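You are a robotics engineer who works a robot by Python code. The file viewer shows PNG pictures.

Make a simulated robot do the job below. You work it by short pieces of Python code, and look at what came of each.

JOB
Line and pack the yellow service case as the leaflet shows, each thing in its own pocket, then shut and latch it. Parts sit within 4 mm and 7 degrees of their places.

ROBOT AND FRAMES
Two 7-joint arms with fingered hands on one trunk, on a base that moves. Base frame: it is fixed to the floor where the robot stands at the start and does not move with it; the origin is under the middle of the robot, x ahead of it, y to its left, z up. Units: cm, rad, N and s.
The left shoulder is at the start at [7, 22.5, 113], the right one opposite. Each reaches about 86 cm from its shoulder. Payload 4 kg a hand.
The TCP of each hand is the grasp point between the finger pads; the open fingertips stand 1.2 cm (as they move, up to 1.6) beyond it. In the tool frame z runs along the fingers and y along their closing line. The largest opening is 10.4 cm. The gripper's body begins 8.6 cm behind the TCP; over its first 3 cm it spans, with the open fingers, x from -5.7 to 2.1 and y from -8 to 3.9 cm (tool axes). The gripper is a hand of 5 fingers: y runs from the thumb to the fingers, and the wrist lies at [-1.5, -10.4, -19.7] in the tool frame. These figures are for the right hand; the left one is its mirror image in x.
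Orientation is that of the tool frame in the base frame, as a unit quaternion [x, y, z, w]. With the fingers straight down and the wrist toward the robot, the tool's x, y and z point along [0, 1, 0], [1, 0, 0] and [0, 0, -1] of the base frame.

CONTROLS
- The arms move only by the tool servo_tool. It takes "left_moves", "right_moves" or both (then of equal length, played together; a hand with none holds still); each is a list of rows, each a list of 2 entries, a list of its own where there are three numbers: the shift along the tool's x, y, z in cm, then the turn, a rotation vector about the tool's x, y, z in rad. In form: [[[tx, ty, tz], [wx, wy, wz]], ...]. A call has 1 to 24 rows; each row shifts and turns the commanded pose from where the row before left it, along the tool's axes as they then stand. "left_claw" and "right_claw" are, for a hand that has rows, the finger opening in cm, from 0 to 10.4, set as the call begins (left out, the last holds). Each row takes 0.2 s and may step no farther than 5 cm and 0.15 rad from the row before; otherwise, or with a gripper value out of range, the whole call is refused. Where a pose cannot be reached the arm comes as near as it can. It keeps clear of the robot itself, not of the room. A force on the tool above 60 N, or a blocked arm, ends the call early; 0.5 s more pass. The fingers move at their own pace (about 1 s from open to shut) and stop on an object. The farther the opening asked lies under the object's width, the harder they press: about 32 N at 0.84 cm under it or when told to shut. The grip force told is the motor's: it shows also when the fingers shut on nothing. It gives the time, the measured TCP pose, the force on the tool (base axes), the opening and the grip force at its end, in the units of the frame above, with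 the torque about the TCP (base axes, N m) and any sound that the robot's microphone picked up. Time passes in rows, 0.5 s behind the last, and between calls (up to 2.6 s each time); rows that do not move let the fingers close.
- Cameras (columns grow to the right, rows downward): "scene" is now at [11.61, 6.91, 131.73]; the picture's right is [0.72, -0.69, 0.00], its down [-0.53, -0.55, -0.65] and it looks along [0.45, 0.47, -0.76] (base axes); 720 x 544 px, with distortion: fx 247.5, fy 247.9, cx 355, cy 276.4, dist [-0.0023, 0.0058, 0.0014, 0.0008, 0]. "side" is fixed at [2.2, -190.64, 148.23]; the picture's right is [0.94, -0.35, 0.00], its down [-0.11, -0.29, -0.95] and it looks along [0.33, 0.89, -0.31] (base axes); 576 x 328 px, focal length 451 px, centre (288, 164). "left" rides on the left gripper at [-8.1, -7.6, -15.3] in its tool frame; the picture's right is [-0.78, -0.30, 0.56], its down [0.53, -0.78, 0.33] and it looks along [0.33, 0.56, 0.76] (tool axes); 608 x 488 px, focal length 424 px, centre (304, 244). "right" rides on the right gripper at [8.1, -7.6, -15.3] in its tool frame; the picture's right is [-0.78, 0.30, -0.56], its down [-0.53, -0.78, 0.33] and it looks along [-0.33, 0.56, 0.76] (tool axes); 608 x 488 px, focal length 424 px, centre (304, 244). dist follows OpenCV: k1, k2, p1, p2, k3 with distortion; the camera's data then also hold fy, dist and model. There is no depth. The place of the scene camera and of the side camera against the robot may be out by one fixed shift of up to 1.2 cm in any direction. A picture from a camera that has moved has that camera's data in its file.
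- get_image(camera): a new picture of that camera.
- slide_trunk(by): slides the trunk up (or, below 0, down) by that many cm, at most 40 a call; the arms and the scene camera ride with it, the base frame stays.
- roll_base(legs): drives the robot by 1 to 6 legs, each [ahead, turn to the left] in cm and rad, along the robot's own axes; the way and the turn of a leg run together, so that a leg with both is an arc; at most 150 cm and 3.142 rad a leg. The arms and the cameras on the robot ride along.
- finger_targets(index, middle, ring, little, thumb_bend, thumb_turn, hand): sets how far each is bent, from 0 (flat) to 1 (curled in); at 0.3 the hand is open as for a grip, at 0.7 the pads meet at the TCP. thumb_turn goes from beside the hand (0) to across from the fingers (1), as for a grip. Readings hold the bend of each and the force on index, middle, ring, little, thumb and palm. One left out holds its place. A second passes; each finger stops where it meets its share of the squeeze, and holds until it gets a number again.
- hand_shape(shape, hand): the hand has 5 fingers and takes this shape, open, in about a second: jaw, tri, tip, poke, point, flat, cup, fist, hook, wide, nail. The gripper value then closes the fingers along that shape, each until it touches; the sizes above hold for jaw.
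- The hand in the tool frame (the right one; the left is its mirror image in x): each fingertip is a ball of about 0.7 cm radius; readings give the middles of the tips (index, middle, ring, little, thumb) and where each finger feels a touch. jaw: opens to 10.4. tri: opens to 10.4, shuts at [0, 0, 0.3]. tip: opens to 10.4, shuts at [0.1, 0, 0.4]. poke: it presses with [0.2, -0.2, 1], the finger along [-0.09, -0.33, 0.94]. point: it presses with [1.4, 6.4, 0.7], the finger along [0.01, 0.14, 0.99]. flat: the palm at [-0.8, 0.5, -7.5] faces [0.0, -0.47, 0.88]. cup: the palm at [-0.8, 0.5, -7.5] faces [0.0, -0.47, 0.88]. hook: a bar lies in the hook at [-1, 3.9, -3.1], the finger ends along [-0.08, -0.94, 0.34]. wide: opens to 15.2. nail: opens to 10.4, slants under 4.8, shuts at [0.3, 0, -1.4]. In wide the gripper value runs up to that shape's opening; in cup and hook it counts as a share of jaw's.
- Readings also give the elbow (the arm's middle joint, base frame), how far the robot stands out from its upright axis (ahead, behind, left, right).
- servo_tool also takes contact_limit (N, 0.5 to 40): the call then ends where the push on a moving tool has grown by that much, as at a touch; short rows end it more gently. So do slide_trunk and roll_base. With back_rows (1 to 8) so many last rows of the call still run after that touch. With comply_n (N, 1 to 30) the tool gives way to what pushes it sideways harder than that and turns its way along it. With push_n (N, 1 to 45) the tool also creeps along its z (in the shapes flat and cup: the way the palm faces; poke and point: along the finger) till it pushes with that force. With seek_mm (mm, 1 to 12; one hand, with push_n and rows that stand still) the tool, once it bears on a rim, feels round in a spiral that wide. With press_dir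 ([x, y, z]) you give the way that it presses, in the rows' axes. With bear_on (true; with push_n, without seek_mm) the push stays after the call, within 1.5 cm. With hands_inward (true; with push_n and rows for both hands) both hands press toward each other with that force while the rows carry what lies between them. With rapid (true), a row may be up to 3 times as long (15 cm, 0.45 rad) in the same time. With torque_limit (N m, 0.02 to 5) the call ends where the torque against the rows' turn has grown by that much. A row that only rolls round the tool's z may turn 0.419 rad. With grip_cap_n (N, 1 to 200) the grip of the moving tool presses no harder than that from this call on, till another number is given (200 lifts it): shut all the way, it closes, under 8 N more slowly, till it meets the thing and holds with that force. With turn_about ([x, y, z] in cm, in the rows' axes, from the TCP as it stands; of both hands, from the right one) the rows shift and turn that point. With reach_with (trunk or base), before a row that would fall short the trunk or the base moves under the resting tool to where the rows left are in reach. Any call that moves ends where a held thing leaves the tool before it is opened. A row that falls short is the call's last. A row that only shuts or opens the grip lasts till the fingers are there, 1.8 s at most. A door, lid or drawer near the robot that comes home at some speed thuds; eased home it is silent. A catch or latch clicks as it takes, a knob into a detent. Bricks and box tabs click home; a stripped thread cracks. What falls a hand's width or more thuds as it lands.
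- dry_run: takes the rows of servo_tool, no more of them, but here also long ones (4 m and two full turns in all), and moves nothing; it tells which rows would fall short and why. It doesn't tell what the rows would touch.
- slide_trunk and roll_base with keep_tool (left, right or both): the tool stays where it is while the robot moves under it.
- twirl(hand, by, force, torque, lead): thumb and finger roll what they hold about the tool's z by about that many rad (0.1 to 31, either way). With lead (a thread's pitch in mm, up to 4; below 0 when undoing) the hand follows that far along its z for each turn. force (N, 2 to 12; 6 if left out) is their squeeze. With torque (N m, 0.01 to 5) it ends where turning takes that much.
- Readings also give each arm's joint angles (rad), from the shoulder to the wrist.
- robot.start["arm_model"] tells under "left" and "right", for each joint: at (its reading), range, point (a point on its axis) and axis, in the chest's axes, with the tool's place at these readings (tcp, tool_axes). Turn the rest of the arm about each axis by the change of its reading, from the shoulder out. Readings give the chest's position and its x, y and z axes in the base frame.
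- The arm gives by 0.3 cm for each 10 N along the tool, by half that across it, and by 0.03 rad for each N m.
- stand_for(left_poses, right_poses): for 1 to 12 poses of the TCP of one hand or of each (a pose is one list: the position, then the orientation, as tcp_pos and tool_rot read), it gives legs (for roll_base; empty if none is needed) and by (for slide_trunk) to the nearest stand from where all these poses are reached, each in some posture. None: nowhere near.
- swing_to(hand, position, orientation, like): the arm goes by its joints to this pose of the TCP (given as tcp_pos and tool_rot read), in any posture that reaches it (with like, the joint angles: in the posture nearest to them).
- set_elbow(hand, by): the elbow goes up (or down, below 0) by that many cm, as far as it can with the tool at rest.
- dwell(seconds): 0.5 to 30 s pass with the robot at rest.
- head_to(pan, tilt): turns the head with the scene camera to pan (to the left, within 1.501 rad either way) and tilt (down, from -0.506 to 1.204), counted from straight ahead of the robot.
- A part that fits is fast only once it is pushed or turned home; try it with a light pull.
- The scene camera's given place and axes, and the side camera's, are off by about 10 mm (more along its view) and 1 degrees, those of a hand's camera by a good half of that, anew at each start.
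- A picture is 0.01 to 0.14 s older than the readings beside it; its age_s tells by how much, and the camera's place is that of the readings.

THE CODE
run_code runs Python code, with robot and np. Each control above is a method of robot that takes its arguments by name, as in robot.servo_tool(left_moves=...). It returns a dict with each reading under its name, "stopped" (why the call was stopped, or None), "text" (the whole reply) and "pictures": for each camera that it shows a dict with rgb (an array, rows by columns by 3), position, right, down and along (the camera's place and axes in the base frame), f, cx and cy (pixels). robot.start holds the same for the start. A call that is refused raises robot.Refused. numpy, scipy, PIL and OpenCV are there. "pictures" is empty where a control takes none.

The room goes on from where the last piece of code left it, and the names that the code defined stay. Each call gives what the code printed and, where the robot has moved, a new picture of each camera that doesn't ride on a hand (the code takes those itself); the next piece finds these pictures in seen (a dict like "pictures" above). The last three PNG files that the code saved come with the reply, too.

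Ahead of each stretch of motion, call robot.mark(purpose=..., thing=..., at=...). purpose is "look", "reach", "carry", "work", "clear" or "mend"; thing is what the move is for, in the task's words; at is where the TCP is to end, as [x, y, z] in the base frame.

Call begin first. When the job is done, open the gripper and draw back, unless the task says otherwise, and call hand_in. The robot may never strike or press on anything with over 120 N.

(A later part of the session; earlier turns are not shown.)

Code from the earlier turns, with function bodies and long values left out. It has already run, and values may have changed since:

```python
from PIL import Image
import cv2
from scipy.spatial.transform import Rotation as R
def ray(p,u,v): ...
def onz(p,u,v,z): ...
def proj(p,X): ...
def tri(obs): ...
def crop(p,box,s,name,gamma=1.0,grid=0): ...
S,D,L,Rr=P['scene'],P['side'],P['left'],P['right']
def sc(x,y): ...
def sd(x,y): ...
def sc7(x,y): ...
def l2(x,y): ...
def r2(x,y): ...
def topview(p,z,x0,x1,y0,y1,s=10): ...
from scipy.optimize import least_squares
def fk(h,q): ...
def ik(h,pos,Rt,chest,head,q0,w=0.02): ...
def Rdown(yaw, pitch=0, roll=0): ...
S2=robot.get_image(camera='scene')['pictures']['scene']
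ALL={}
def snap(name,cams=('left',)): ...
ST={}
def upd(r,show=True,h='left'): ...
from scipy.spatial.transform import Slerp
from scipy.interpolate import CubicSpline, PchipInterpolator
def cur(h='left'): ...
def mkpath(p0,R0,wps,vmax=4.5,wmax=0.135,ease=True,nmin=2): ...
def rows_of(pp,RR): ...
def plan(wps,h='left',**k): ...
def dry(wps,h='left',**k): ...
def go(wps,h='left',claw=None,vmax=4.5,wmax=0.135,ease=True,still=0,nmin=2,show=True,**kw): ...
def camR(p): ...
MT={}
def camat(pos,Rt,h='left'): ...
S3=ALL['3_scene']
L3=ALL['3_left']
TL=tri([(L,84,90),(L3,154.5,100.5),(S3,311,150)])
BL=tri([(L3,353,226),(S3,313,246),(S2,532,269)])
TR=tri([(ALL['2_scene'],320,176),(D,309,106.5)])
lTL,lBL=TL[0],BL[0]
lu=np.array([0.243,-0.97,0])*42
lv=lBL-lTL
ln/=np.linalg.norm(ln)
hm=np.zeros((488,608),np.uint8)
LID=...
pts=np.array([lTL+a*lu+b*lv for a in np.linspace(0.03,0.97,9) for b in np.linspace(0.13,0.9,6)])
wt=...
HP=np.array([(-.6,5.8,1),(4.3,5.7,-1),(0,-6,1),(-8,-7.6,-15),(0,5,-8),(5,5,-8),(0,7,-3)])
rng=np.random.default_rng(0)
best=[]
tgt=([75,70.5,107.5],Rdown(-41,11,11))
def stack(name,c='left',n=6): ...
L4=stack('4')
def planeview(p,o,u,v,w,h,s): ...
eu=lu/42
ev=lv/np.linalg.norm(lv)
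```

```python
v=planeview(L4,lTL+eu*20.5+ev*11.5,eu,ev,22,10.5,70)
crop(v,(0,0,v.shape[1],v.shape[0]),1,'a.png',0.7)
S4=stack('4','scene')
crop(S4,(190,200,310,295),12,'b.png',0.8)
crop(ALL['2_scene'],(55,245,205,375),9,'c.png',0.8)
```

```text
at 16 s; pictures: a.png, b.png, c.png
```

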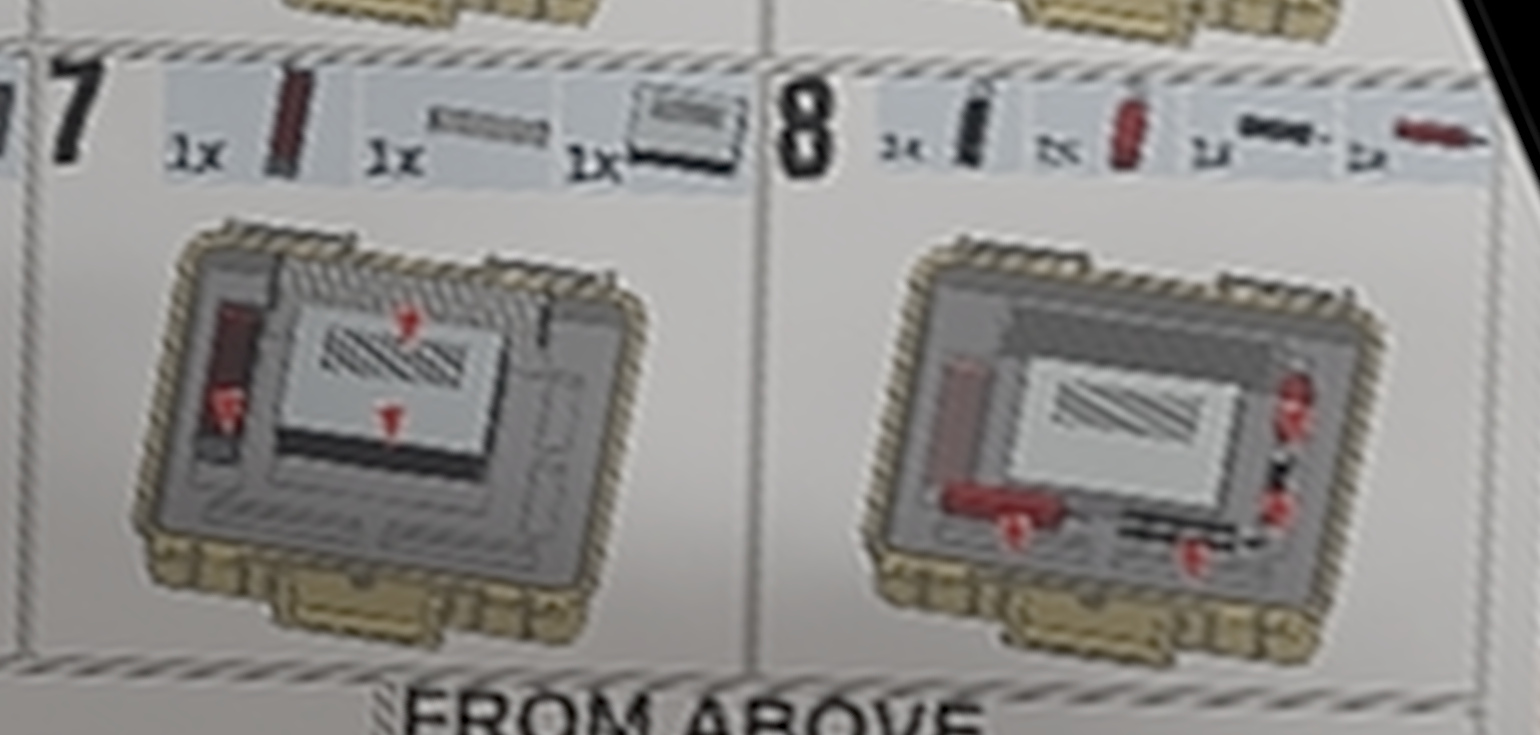

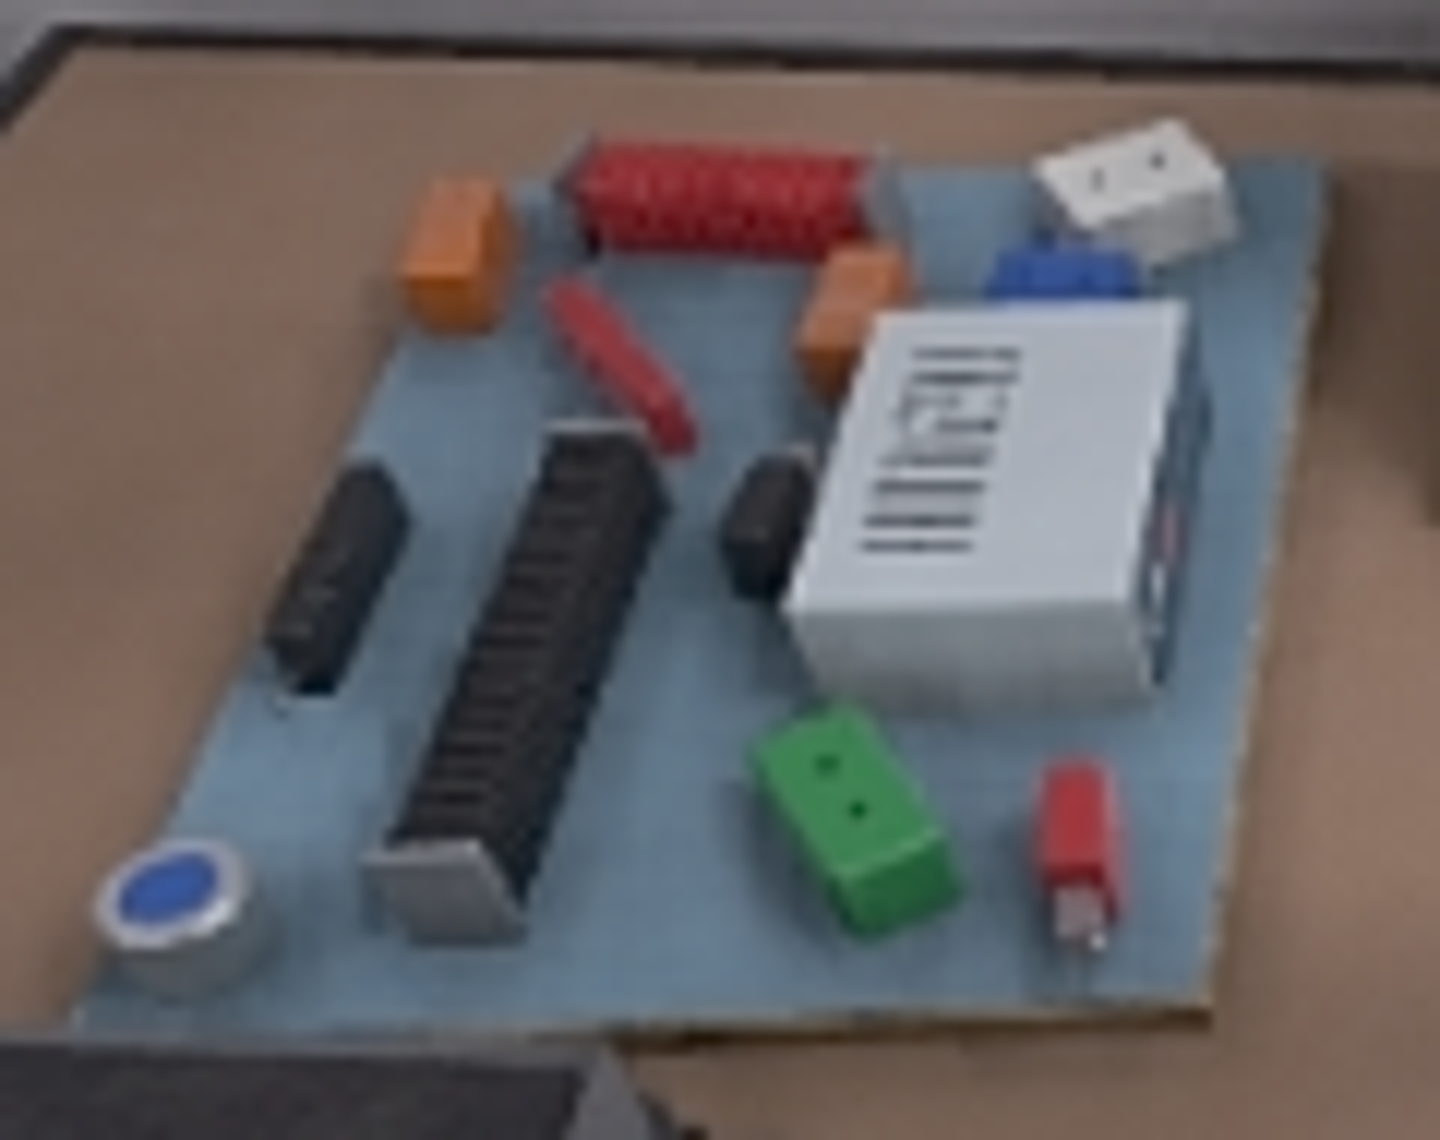

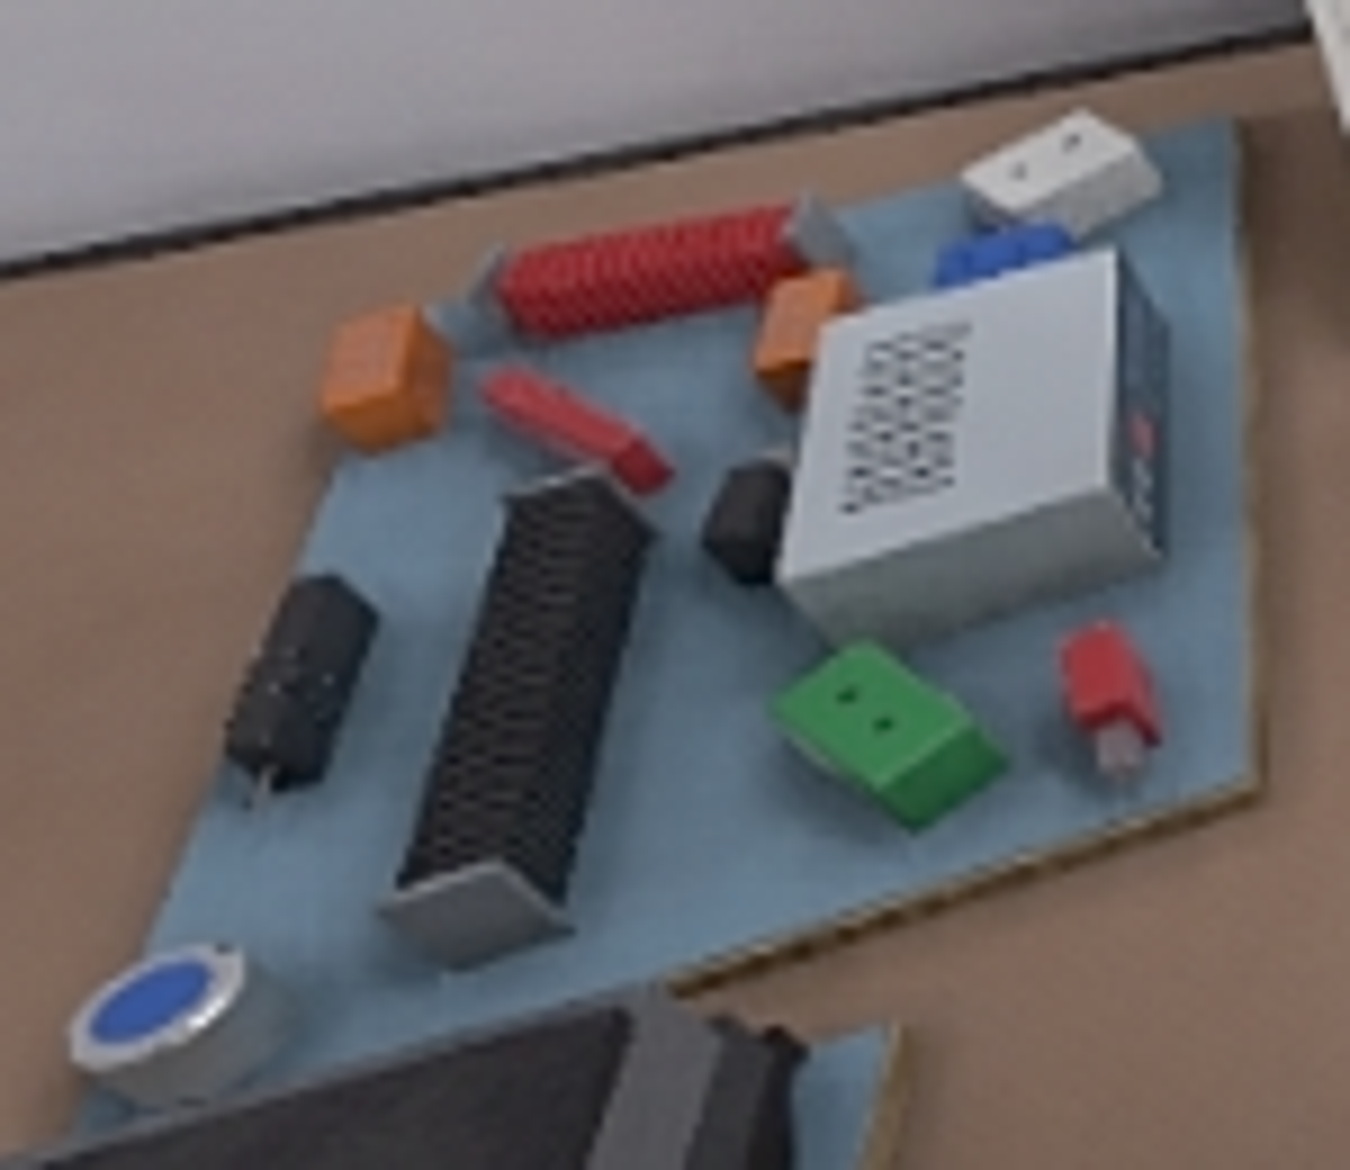

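```python
from scipy.sparse import lil_matrix
# calibration: per camera [dt(3), dw(3)] in camera axes ; per view small noise
CAL={c:np.zeros(6) for c in('scene','side','left','right')}
VC={}
def cal(name,useview=True):
    p=ALL[name] if isinstance(name,str) else name
    e=CAL[p['cam']]+(VC.get(name,0) if (useview and isinstance(name,str)) else 0)
    C=camR(p); u,s,vt=np.linalg.svd(C); C=u@vt
    q=dict(p); q['position']=p['position']+C@e[:3]; C2=C@R.from_rotvec(e[3:]).as_matrix()
    q['right'],q['down'],q['along']=C2.T; return q
def fproj(p,X):
    W=(np.atleast_2d(X)-p['position'])@camR(p); x=W[:,0]/W[:,2];y=W[:,1]/W[:,2]
    if 'dist' in p:
        k1,k2,p1,p2,k3=p['dist'];r2_=x*x+y*y;rad=1+k1*r2_+k2*r2_**2
        x,y=x*rad+2*p1*x*y+p2*(r2_+2*x*x),y*rad+p1*(r2_+2*y*y)+2*p2*x*y
    return np.stack([x*p['f']+p['cx'],y*p.get('fy',p['f'])+p['cy']],1)
def pv(p,o,u,v,n,s,gray=True):
    A,B=np.meshgrid((np.arange(2*n+1)-n)/s,(np.arange(2*n+1)-n)/s)
    uv=fproj(p,o+A.reshape(-1,1)*u+B.reshape(-1,1)*v).astype(np.float32)
    im=cv2.remap(p['rgb'],uv[:,0].reshape(A.shape),uv[:,1].reshape(A.shape),cv2.INTER_CUBIC)
    return im
def visible(p,X,m=6):
    W=(X-p['position'])@camR(p)
    if W[2]<3: return False
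    u,v=fproj(p,X)[0];H,Wd=p['rgb'].shape[:2]
    if not(m<u<Wd-m and m<v<H-m): return False
    if p['cam']=='left' and hm[int(v),int(u)]: return False
    if p['cam']=='right' and hm[int(v),607-int(u)]: return False
    return True
def match(ref,X,u,v,views,half=1.6,search=2.0,s=16,thr=0.8):
    pr=cal(ref); out={}
    if not visible(pr,X): return out
    out[ref]=fproj(pr,X)[0]
    n=int(half*s);m=int((half+search)*s)
    T0=pv(pr,X,u,v,n,s).astype(np.float32)
    for nm in views:
        if nm==ref: continue
        p=cal(nm)
        if not visible(p,X): continue
        px=np.linalg.norm(p['position']-X)/p['f']*s
        sg=max(1.0,0.7*px)
        T=cv2.GaussianBlur(T0,(0,0),sg); I=cv2.GaussianBlur(pv(p,X,u,v,m,s).astype(np.float32),(0,0),sg*0.7)
        c=cv2.matchTemplate(I,T,cv2.TM_CCOEFF_NORMED);_,mx,_,(x,y)=cv2.minMaxLoc(c)
        if mx<thr or min(x,y)<1 or max(x,y)>c.shape[0]-2: continue
        dx=(c[y,x-1]-c[y,x+1])/(2*(c[y,x-1]-2*mx+c[y,x+1]));dy=(c[y-1,x]-c[y+1,x])/(2*(c[y-1,x]-2*mx+c[y+1,x]))
        out[nm]=fproj(p,X+u*(x+dx-(m-n))/s+v*(y+dy-(m-n))/s)[0]
    return out
TR_=[]  # tracks
views=['0_left','3_left','4_left','0_scene','1_scene','2_scene','4_scene','3_right','0_right','0_side']
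o=lTL-eu-ev
for x,y in [(70,175),(385,185),(445,180),(755,190),(820,185),(1135,195),(1195,190),(75,495),(280,500),(380,500),(440,500),(750,510),(812,505),(920,510),(1130,515),(72,805),(375,812),(150,260),(345,285),(130,400),(320,425),(510,265),(720,290),(500,405),(690,435),(890,270),(1090,300),(870,410),(140,570),(335,590),(130,705),(310,740),(520,580),(500,715),(690,745),(150,870),(330,900),(130,1030),(310,1050),(580,840),(555,1020),(800,1060),(830,870),(1030,825),(250,85),(600,90),(850,95),(1050,100),(1130,880),(880,590),(870,730)]:
    X=o+eu*x/36+ev*y/36
    t=match('4_left',X,eu,ev,views,half=2.0,search=2.0)
    if len(t)>=2: TR_.append(t)
print(len(TR_),{v:sum(v in t for t in TR_) for v in views})
ex,ey,ez=np.eye(3)
ims=[]
for nm in ['0_left','3_right','0_right','0_scene','4_scene','1_scene']:
    ims.append(topview(cal(nm),83.8,37,71,13,49,14))
Image.fromarray(np.vstack([np.hstack(ims[:3]),np.hstack(ims[3:])])).save('a.png')
```

```text
45 {'0_left': 34, '3_left': 34, '4_left': 45, '0_scene': 35, '1_scene': 35, '2_scene': 20, '4_scene': 39, '3_right': 1, '0_right': 0, '0_side': 3}
at 16 s; pictures: a.png
```

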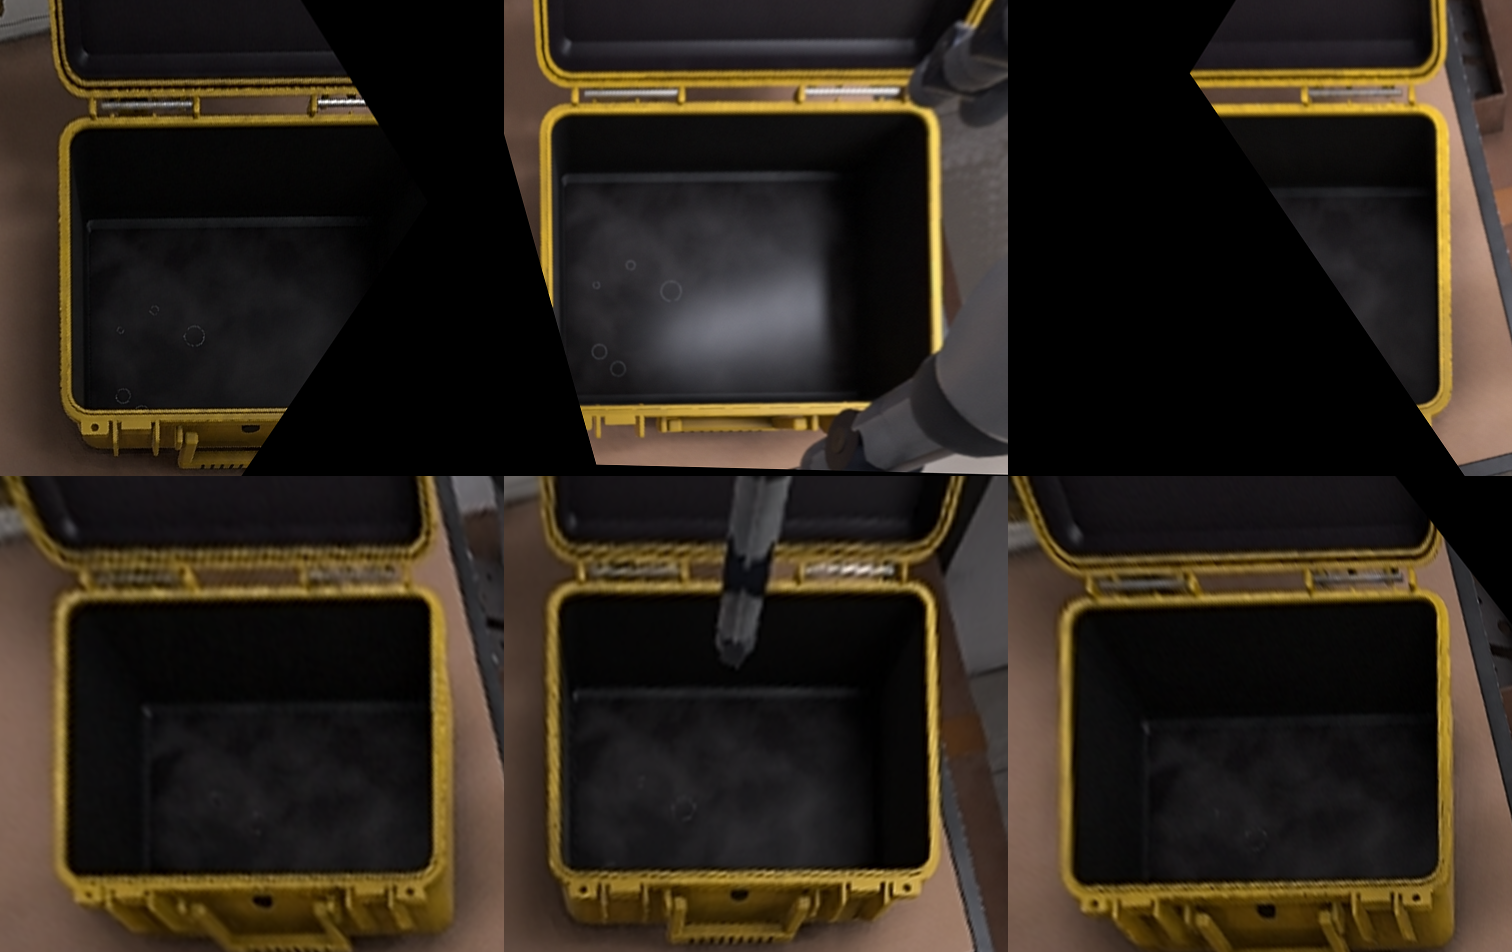

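```python
def tv2(px,py,z,x1=71,y1=49,s=14): return np.array([x1-py/s,y1-px/s,z])
cv=['0_left','3_left','3_right','0_right','0_scene','4_scene','1_scene']
for ref,ox,oy,ptsl in [('3_right',504,0,[(555,112),(682,100),(802,100),(578,98)]),('0_left',0,0,[(78,408),(95,425)]),('0_right',1008,0,[(1438,118),(1412,100),(1437,402)])]:
    for x,y in ptsl:
        t=match(ref,tv2(x-ox,y-oy,83.8),ex,ey,cv,half=1.3,search=1.6,thr=0.8); print(ref,x,y,list(t))
        if len(t)>=2: TR_.append(t)
t=match('4_scene',tv2(908-504,886-476,83.8),ex,ey,cv,half=1.3,search=1.6); TR_.append(t); print(list(t))
# floor rings
for a,b in [((1001,343),(253,627)),((928,352),(188,570)),((899,400),(111,591)),((950,468),(81,719))]:
    TR_.append({'0_left':np.array(a)/2-.25,'3_right':np.array(b)/2-.25})
# mat corners, green top etc
mv=['3_left','0_left','4_left','0_scene','1_scene','2_scene','4_scene']
for (u,v,z) in [(453,311,76),(459,407,76),(367,361.5,78.8),(295,300,80.5),(281,257,80.5)]:
    t=match('3_left',onz(cal('3_left'),u,v,z),ex,ey,mv,half=1.8,search=2.0,thr=0.75); print(u,v,list(t))
    if len(t)>=2: TR_.append(t)
def BA(tracks,verbose=True):
    names=sorted({n for t in tracks for n in t}); cams=list(CAL)
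    X0=np.array([tri([(cal(n),*uv) for n,uv in t.items()])[0] for t in tracks])
    nc,nv=6*len(cams),6*len(names)
    by={n:([i for i,t in enumerate(tracks) if n in t],np.array([t[n] for t in tracks if n in t])) for n in names}
    sc_={'scene':[1,1,1.3,.017,.017,.017],'side':[1.2,1.2,1.5,.017,.017,.017],'left':[.5,.5,.7,.01,.01,.01],'right':[.5,.5,.7,.01,.01,.01]}
    sv=lambda n: np.array([.06]*3+[.0015]*3) if ALL[n]['cam'] in('left','right') else np.array([.12]*3+[.003]*3)
    def setp(x):
        for i,c in enumerate(cams): CAL[c]=x[6*i:6*i+6].copy()
        for i,n in enumerate(names): VC[n]=x[nc+6*i:nc+6*i+6].copy()
        return x[nc+nv:].reshape(-1,3)
    def f(x):
        X=setp(x); r=[]
        for n in names:
            e=(fproj(cal(n),X[by[n][0]])-by[n][1])/0.4
            nn=np.linalg.norm(e,axis=1,keepdims=True)+1e-9
            r.append((e*np.sqrt(2*np.log1p(nn**2/2))/nn).ravel())
        r+= [CAL[c]/sc_[c] for c in cams]+[VC[n]/sv(n) for n in names]
        return np.concatenate(r)
    x0=np.r_[np.concatenate([CAL[c] for c in cams]),np.concatenate([VC.get(n,np.zeros(6)) for n in names]),X0.ravel()]
    m=len(f(x0)); J=lil_matrix((m,len(x0)),dtype=int);k=0
    for j,n in enumerate(names):
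        ci=cams.index(ALL[n]['cam'])
        for i in by[n][0]:
            J[k:k+2,6*ci:6*ci+6]=1;J[k:k+2,nc+6*j:nc+6*j+6]=1;J[k:k+2,nc+nv+3*i:nc+nv+3*i+3]=1;k+=2
    for i in range(nc+nv): J[k+i,i]=1
    from scipy.optimize._numdiff import approx_derivative,group_columns
    G=group_columns(J)
    jac=lambda x: approx_derivative(f,x,method='2-point',abs_step=1e-6,sparsity=(J,G)).toarray()
    s=least_squares(f,x0,jac=jac,x_scale='jac',max_nfev=60)
    X=setp(s.x); cov=np.linalg.pinv(s.jac.T@s.jac); sd_=np.sqrt(np.diag(cov))
    if verbose:
        for i,c in enumerate(cams): print(c,CAL[c][:3],np.degrees(CAL[c][3:]),'+-',sd_[6*i:6*i+3],np.degrees(sd_[6*i+3:6*i+6]))
        for n in names: print('  ',n,len(by[n][0]),'med %.2f'%np.median(np.linalg.norm(fproj(cal(n),X[by[n][0]])-by[n][1],axis=1)),VC[n][:3],np.degrees(VC[n][3:]))
    return X
X=BA(TR_); print(X[45:])
ims=[]
for nm in ['0_left','3_right','0_right','0_scene','4_scene','1_scene']:
    ims.append(topview(cal(nm),83.8,37,71,13,49,14))
Image.fromarray(np.vstack([np.hstack(ims[:3]),np.hstack(ims[3:])])).save('a.png')
```

```text
3_right 555 112 ['3_right', '3_left', '0_scene', '4_scene', '1_scene']
3_right 682 100 ['3_right', '0_left', '0_scene', '4_scene', '1_scene']
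3_right 802 100 ['3_right', '0_left', '0_right', '4_scene']
3_right 578 98 ['3_right', '0_left', '4_scene']
0_left 78 408 ['0_left', '0_scene', '4_scene', '1_scene']
0_left 95 425 ['0_left', '0_scene', '4_scene', '1_scene']
0_right 1438 118 ['0_right', '0_scene', '1_scene']
0_right 1412 100 ['0_right', '0_scene', '1_scene']
0_right 1437 402 ['0_right', '0_scene', '4_scene', '1_scene']
['4_scene']
453 311 ['3_left', '0_left', '0_scene', '1_scene', '2_scene', '4_scene']
459 407 ['3_left', '0_scene', '1_scene', '2_scene', '4_scene']
367 361.5 ['3_left', '2_scene', '4_scene']
295 300 ['3_left', '0_scene', '1_scene', '2_scene', '4_scene']
281 257 []
scene [-0.22  0.99 -0.96] [ 0.84  0.39 -0.46] +- [0.17 0.29 0.27] [0.15 0.15 0.17]
side [-0.03 -0.03  0.24] [0.23 0.05 0.28] +- [1.16 1.16 1.49] [0.31 0.31 0.92]
left [-0.63 -0.04  0.09] [ 0.19 -0.42 -0.04] +- [0.24 0.2  0.27] [0.18 0.13 0.17]
right [ 0.23 -0.12  0.77] [-0.02  0.34  0.05] +- [0.25 0.22 0.3 ] [0.24 0.29 0.2 ]
   0_left 44 med 0.07 [-0.02 -0.02  0.04] [0.   0.02 0.  ]
   0_right 4 med 0.15 [-0.01  0.   -0.  ] [-0.03 -0.01  0.02]
   0_scene 45 med 0.08 [ 0.    0.02 -0.04] [-0.   -0.    0.02]
   0_side 3 med 1.25 [-0. -0.  0.] [0.01 0.   0.01]
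   1_scene 45 med 0.12 [-0.03  0.02  0.  ] [-0.05 -0.01 -0.01]
   2_scene 24 med 0.08 [ 0.01 -0.01  0.01] [ 0.05 -0.   -0.02]
   3_left 39 med 0.05 [-0.02  0.03 -0.05] [-0.02 -0.05  0.03]
   3_right 9 med 0.12 [ 0.02 -0.    0.01] [ 0.03  0.01 -0.02]
   4_left 45 med 0.06 [ 0.03 -0.    0.01] [ 0.02  0.02 -0.03]
   4_scene 51 med 0.08 [ 0.02 -0.02  0.02] [ 0.03  0.03 -0.01]
[[  63.53   44.55   83.42]
 [  64.34   35.5    83.53]
 [  64.02   27.11   83.95]
 [  64.37   42.91   83.68]
 [  42.79   44.19   83.45]
 [  41.56   42.96   83.38]
 [  63.12   17.69   83.65]
 [  64.45   19.51   83.6 ]
 [  42.98   17.96   83.43]
 [-180.55  197.07  484.58]
 [  52.69   34.82   75.49]
 [  54.93   38.34   75.48]
 [  53.31   41.3    75.24]
 [  47.42   41.07   75.63]
 [  55.91   71.94   75.73]
 [  48.68   78.83   75.91]
 [  58.17   82.55   78.32]
 [  70.12   84.18   80.12]]
at 16 s; pictures: a.png
```

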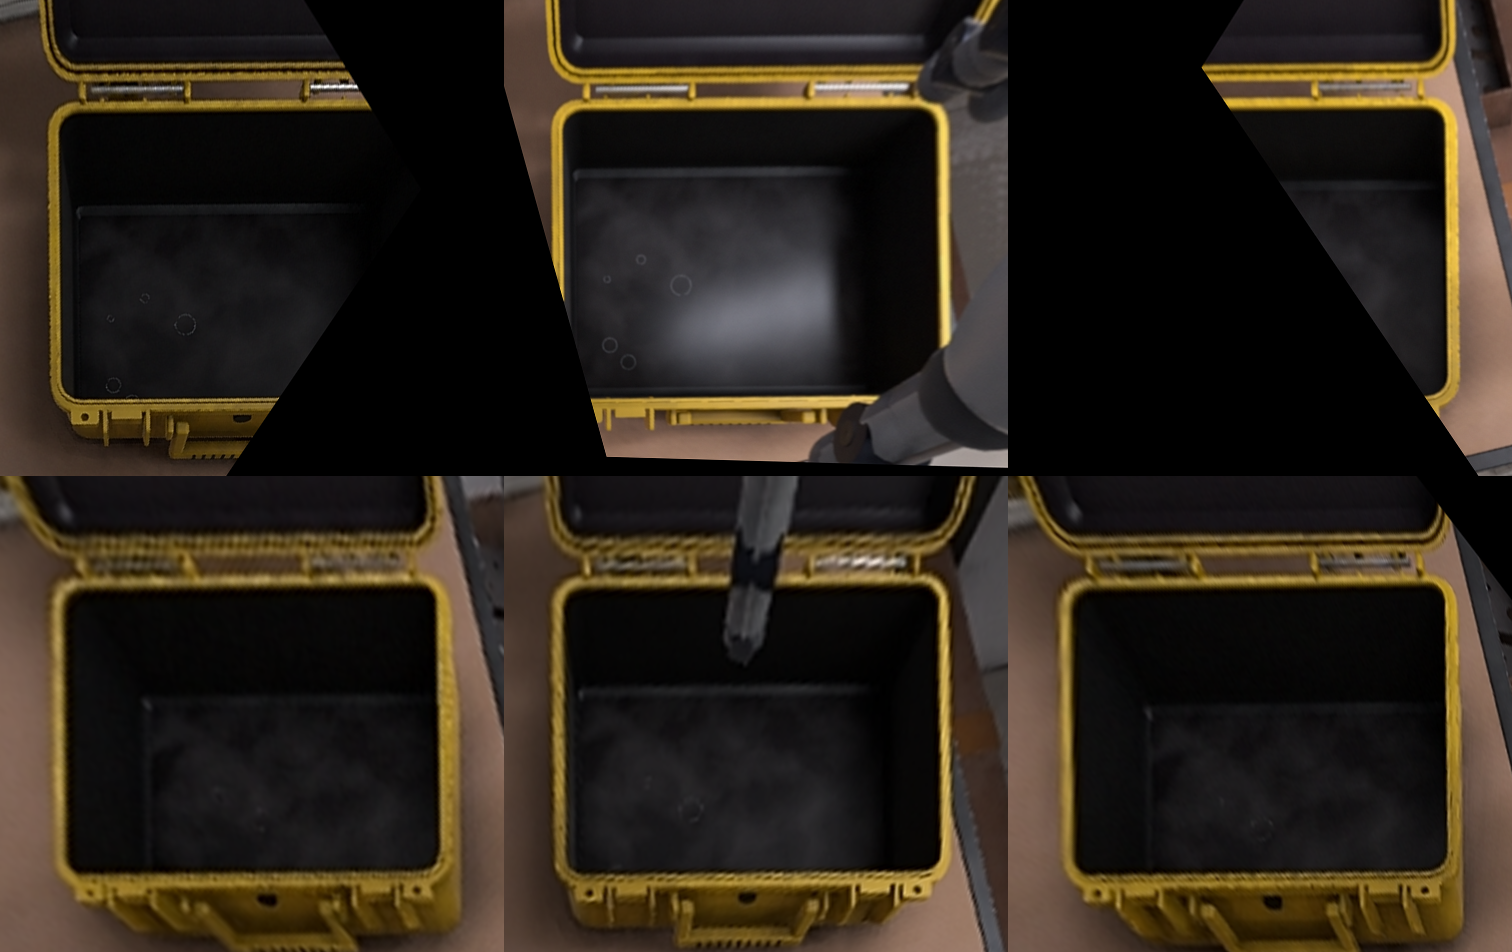

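```python
TR_=[t for t in TR_ if len(t)>=2]
def tview(nm,z,c,yaw,hx,hy,s=30,gamma=0.7,step=2,p=None):
    # top view centred c; picture up = direction yaw, picture left = +90deg. ticks in local cm
    p=cal(nm) if p is None else p
    a=np.radians(yaw);u=np.array([np.cos(a),np.sin(a),0]);v=np.array([-np.sin(a),np.cos(a),0])
    A,B=np.meshgrid(hx-np.arange(int(2*hx*s))/s,hy-np.arange(int(2*hy*s))/s,indexing='ij')
    W=np.array([c[0],c[1],z])+A.reshape(-1,1)*u+B.reshape(-1,1)*v
    uv=fproj(p,W).astype(np.float32); uv[(W-p['position'])@p['along']<1]=-10
    im=cv2.remap(p['rgb'],uv[:,0].reshape(A.shape),uv[:,1].reshape(A.shape),cv2.INTER_CUBIC)
    im=(255*(im/255.)**gamma).astype(np.uint8).copy()
    for k in np.arange(-int(hx//step)*step,hx,step):
        y=int(round((hx-k)*s)); cv2.line(im,(0,y),(8,y),(0,255,255),1); cv2.putText(im,'%g'%k,(10,y+4),0,0.35,(0,255,255),1)
    for k in np.arange(-int(hy//step)*step,hy,step):
        x=int(round((hy-k)*s)); cv2.line(im,(x,0),(x,8),(0,255,255),1); cv2.putText(im,'%g'%k,(x-6,20),0,0.35,(0,255,255),1)
    cv2.putText(im,str(nm)+' z%.1f'%z,(30,im.shape[0]-6),0,0.45,(0,255,255),1)
    return im
def grid(ims,nc,name):
    while len(ims)%nc: ims=ims+[np.zeros_like(ims[0])]
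    Image.fromarray(np.vstack([np.hstack(ims[i:i+nc]) for i in range(0,len(ims),nc)])).save(name)
grid([tview(n,83.5,(53,31),0,13,15,25) for n in ['0_left','3_right','0_right','4_scene']],2,'a.png')
grid([tview(n,84,(33,88),15,15,18,20,0.5) for n in ['0_scene','1_scene','2_scene','4_scene','3_left','0_left']],2,'b.png')
```

```text
at 16 s; pictures: a.png, b.png
```

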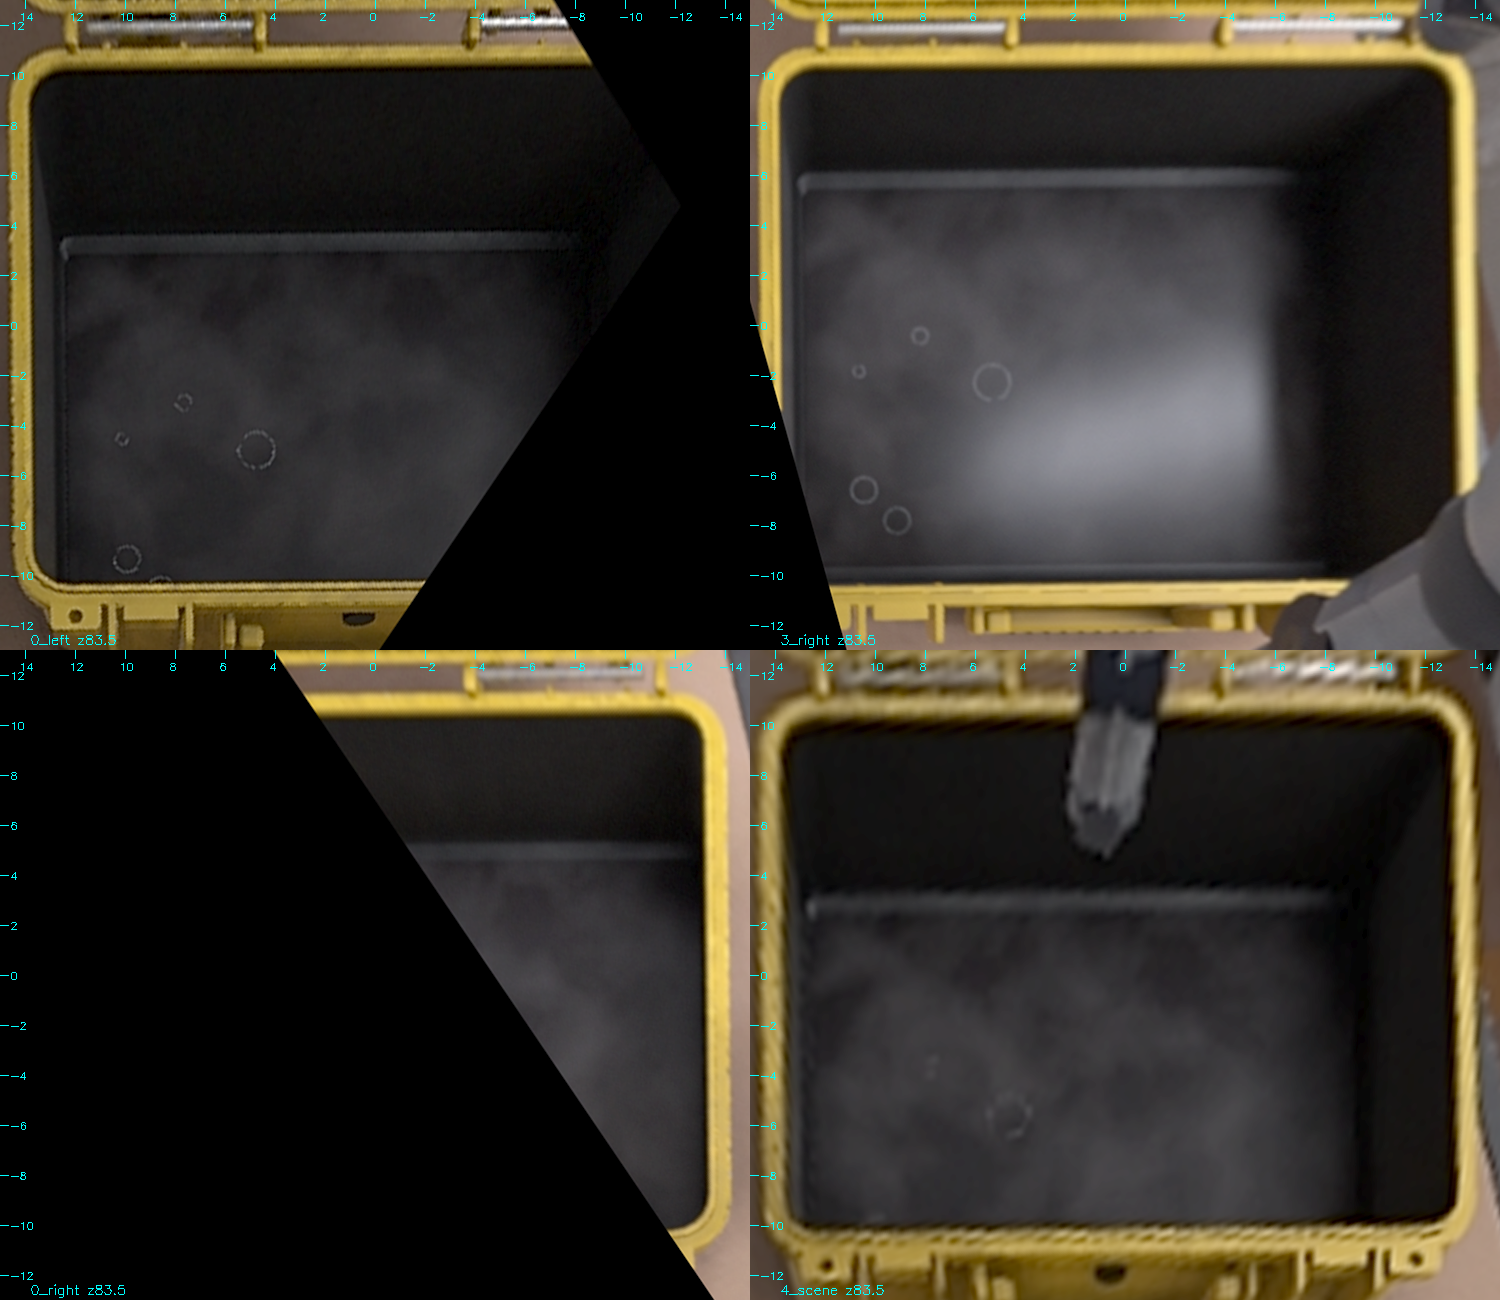

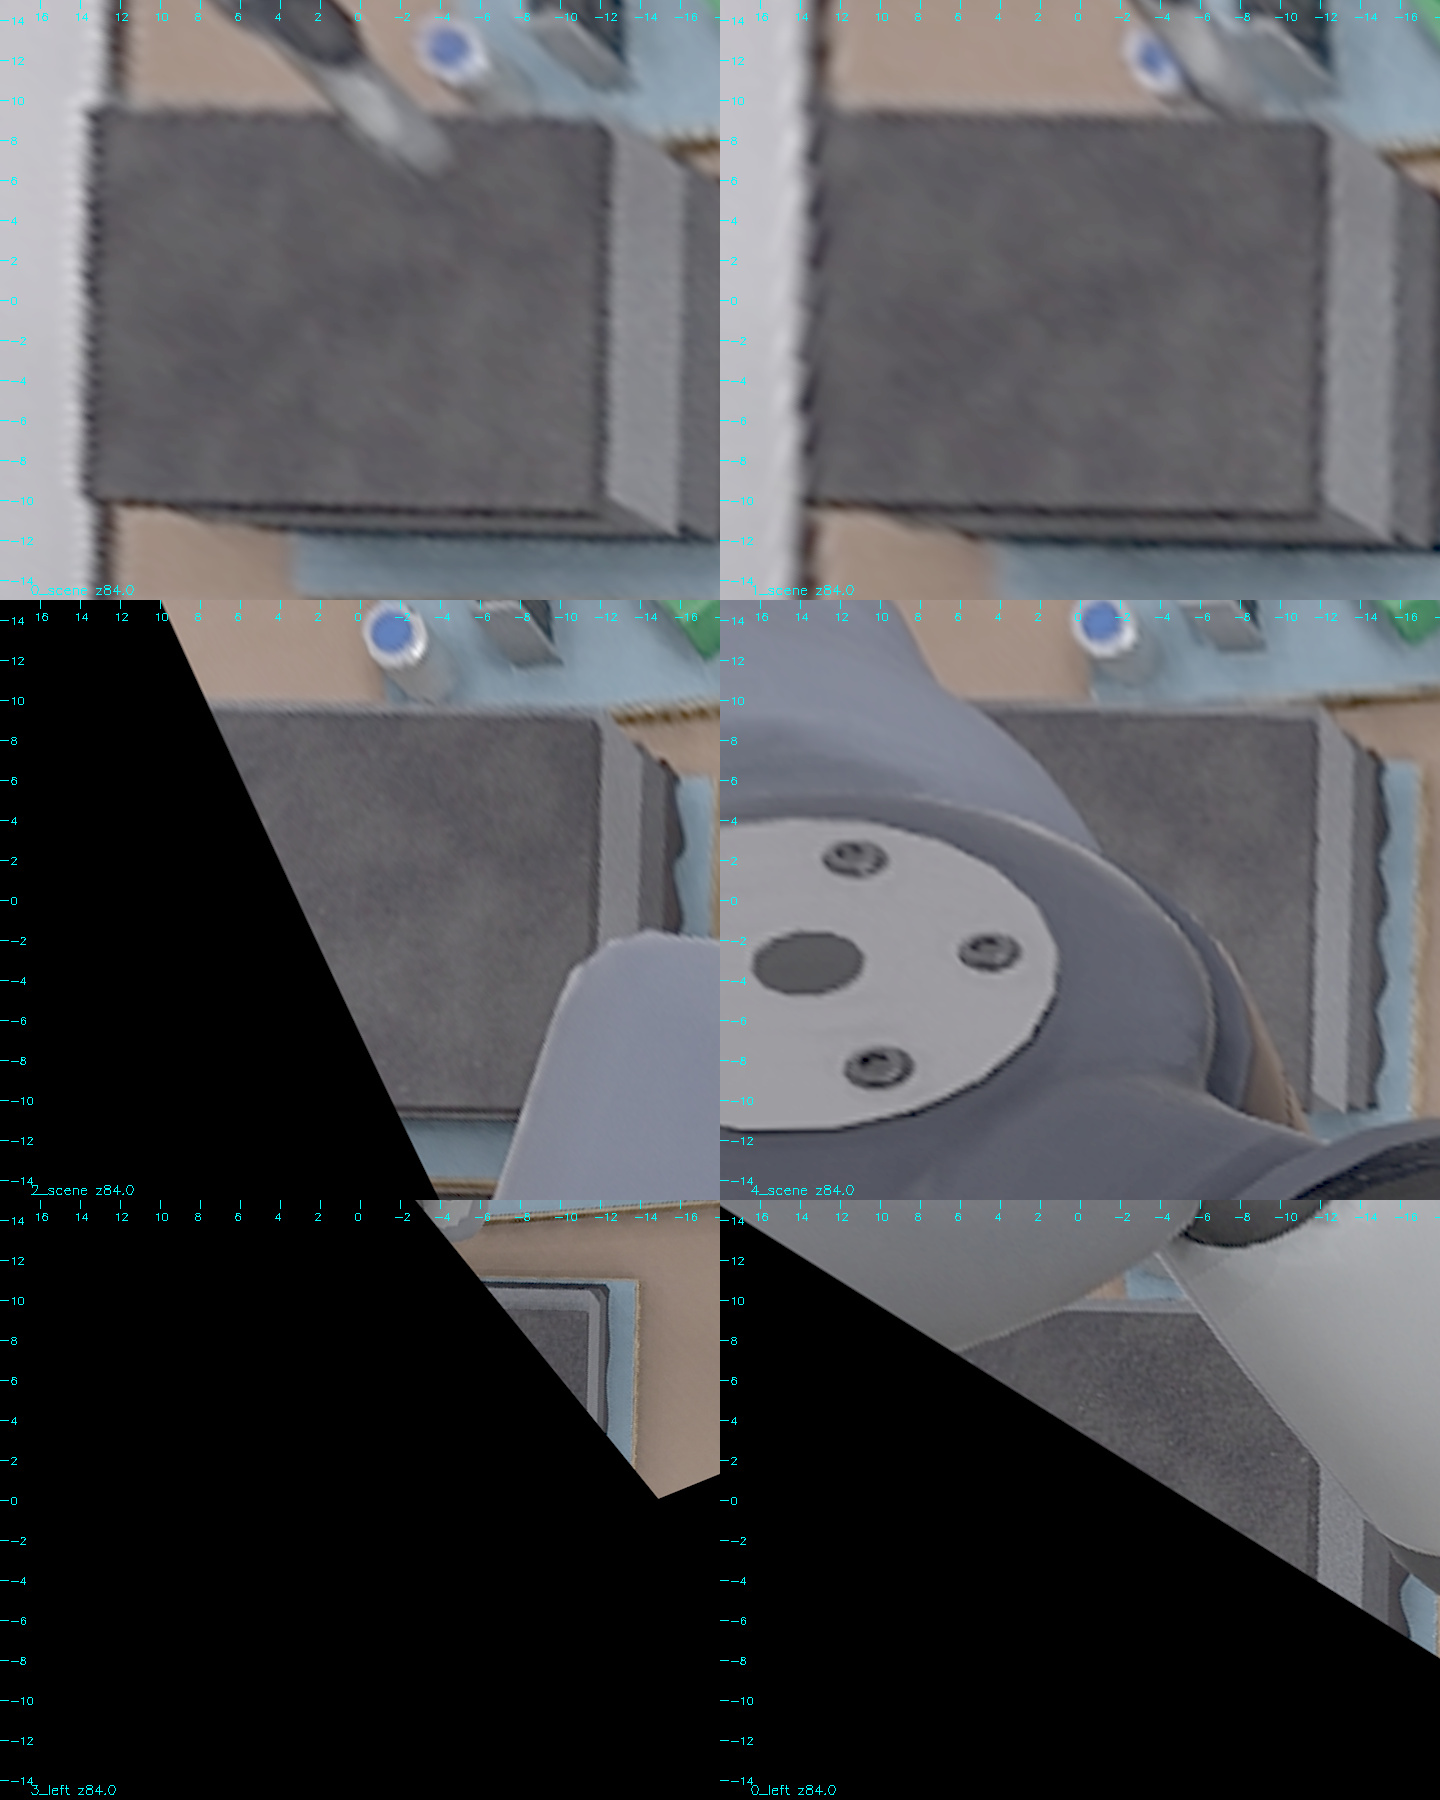

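```python
grid([tview(n,75.6,(53.03,31.28),0.6,13,15,25,0.4) for n in ['0_left','3_right','0_right','4_scene']],2,'a.png')
D4=stack('4','side',10)
def cr(p,box,s,g=0.5):
    a=(255*(p['rgb']/255.)**g).astype(np.uint8)
    return np.array(Image.fromarray(a).crop(box).resize(((box[2]-box[0])*s,(box[3]-box[1])*s),Image.BICUBIC))
grid([cr(ALL['3_left'],(400,398,580,488),8),cr(ALL['0_left'],(110,398,290,488),8)],1,'b.png')
grid([cr(D4,(148,112,218,152),20),cr(ALL['1_scene'],(370,205,470,262),14)[:800]],1,'c.png')
```

```text
at 16 s; pictures: a.png, b.png, c.png
```

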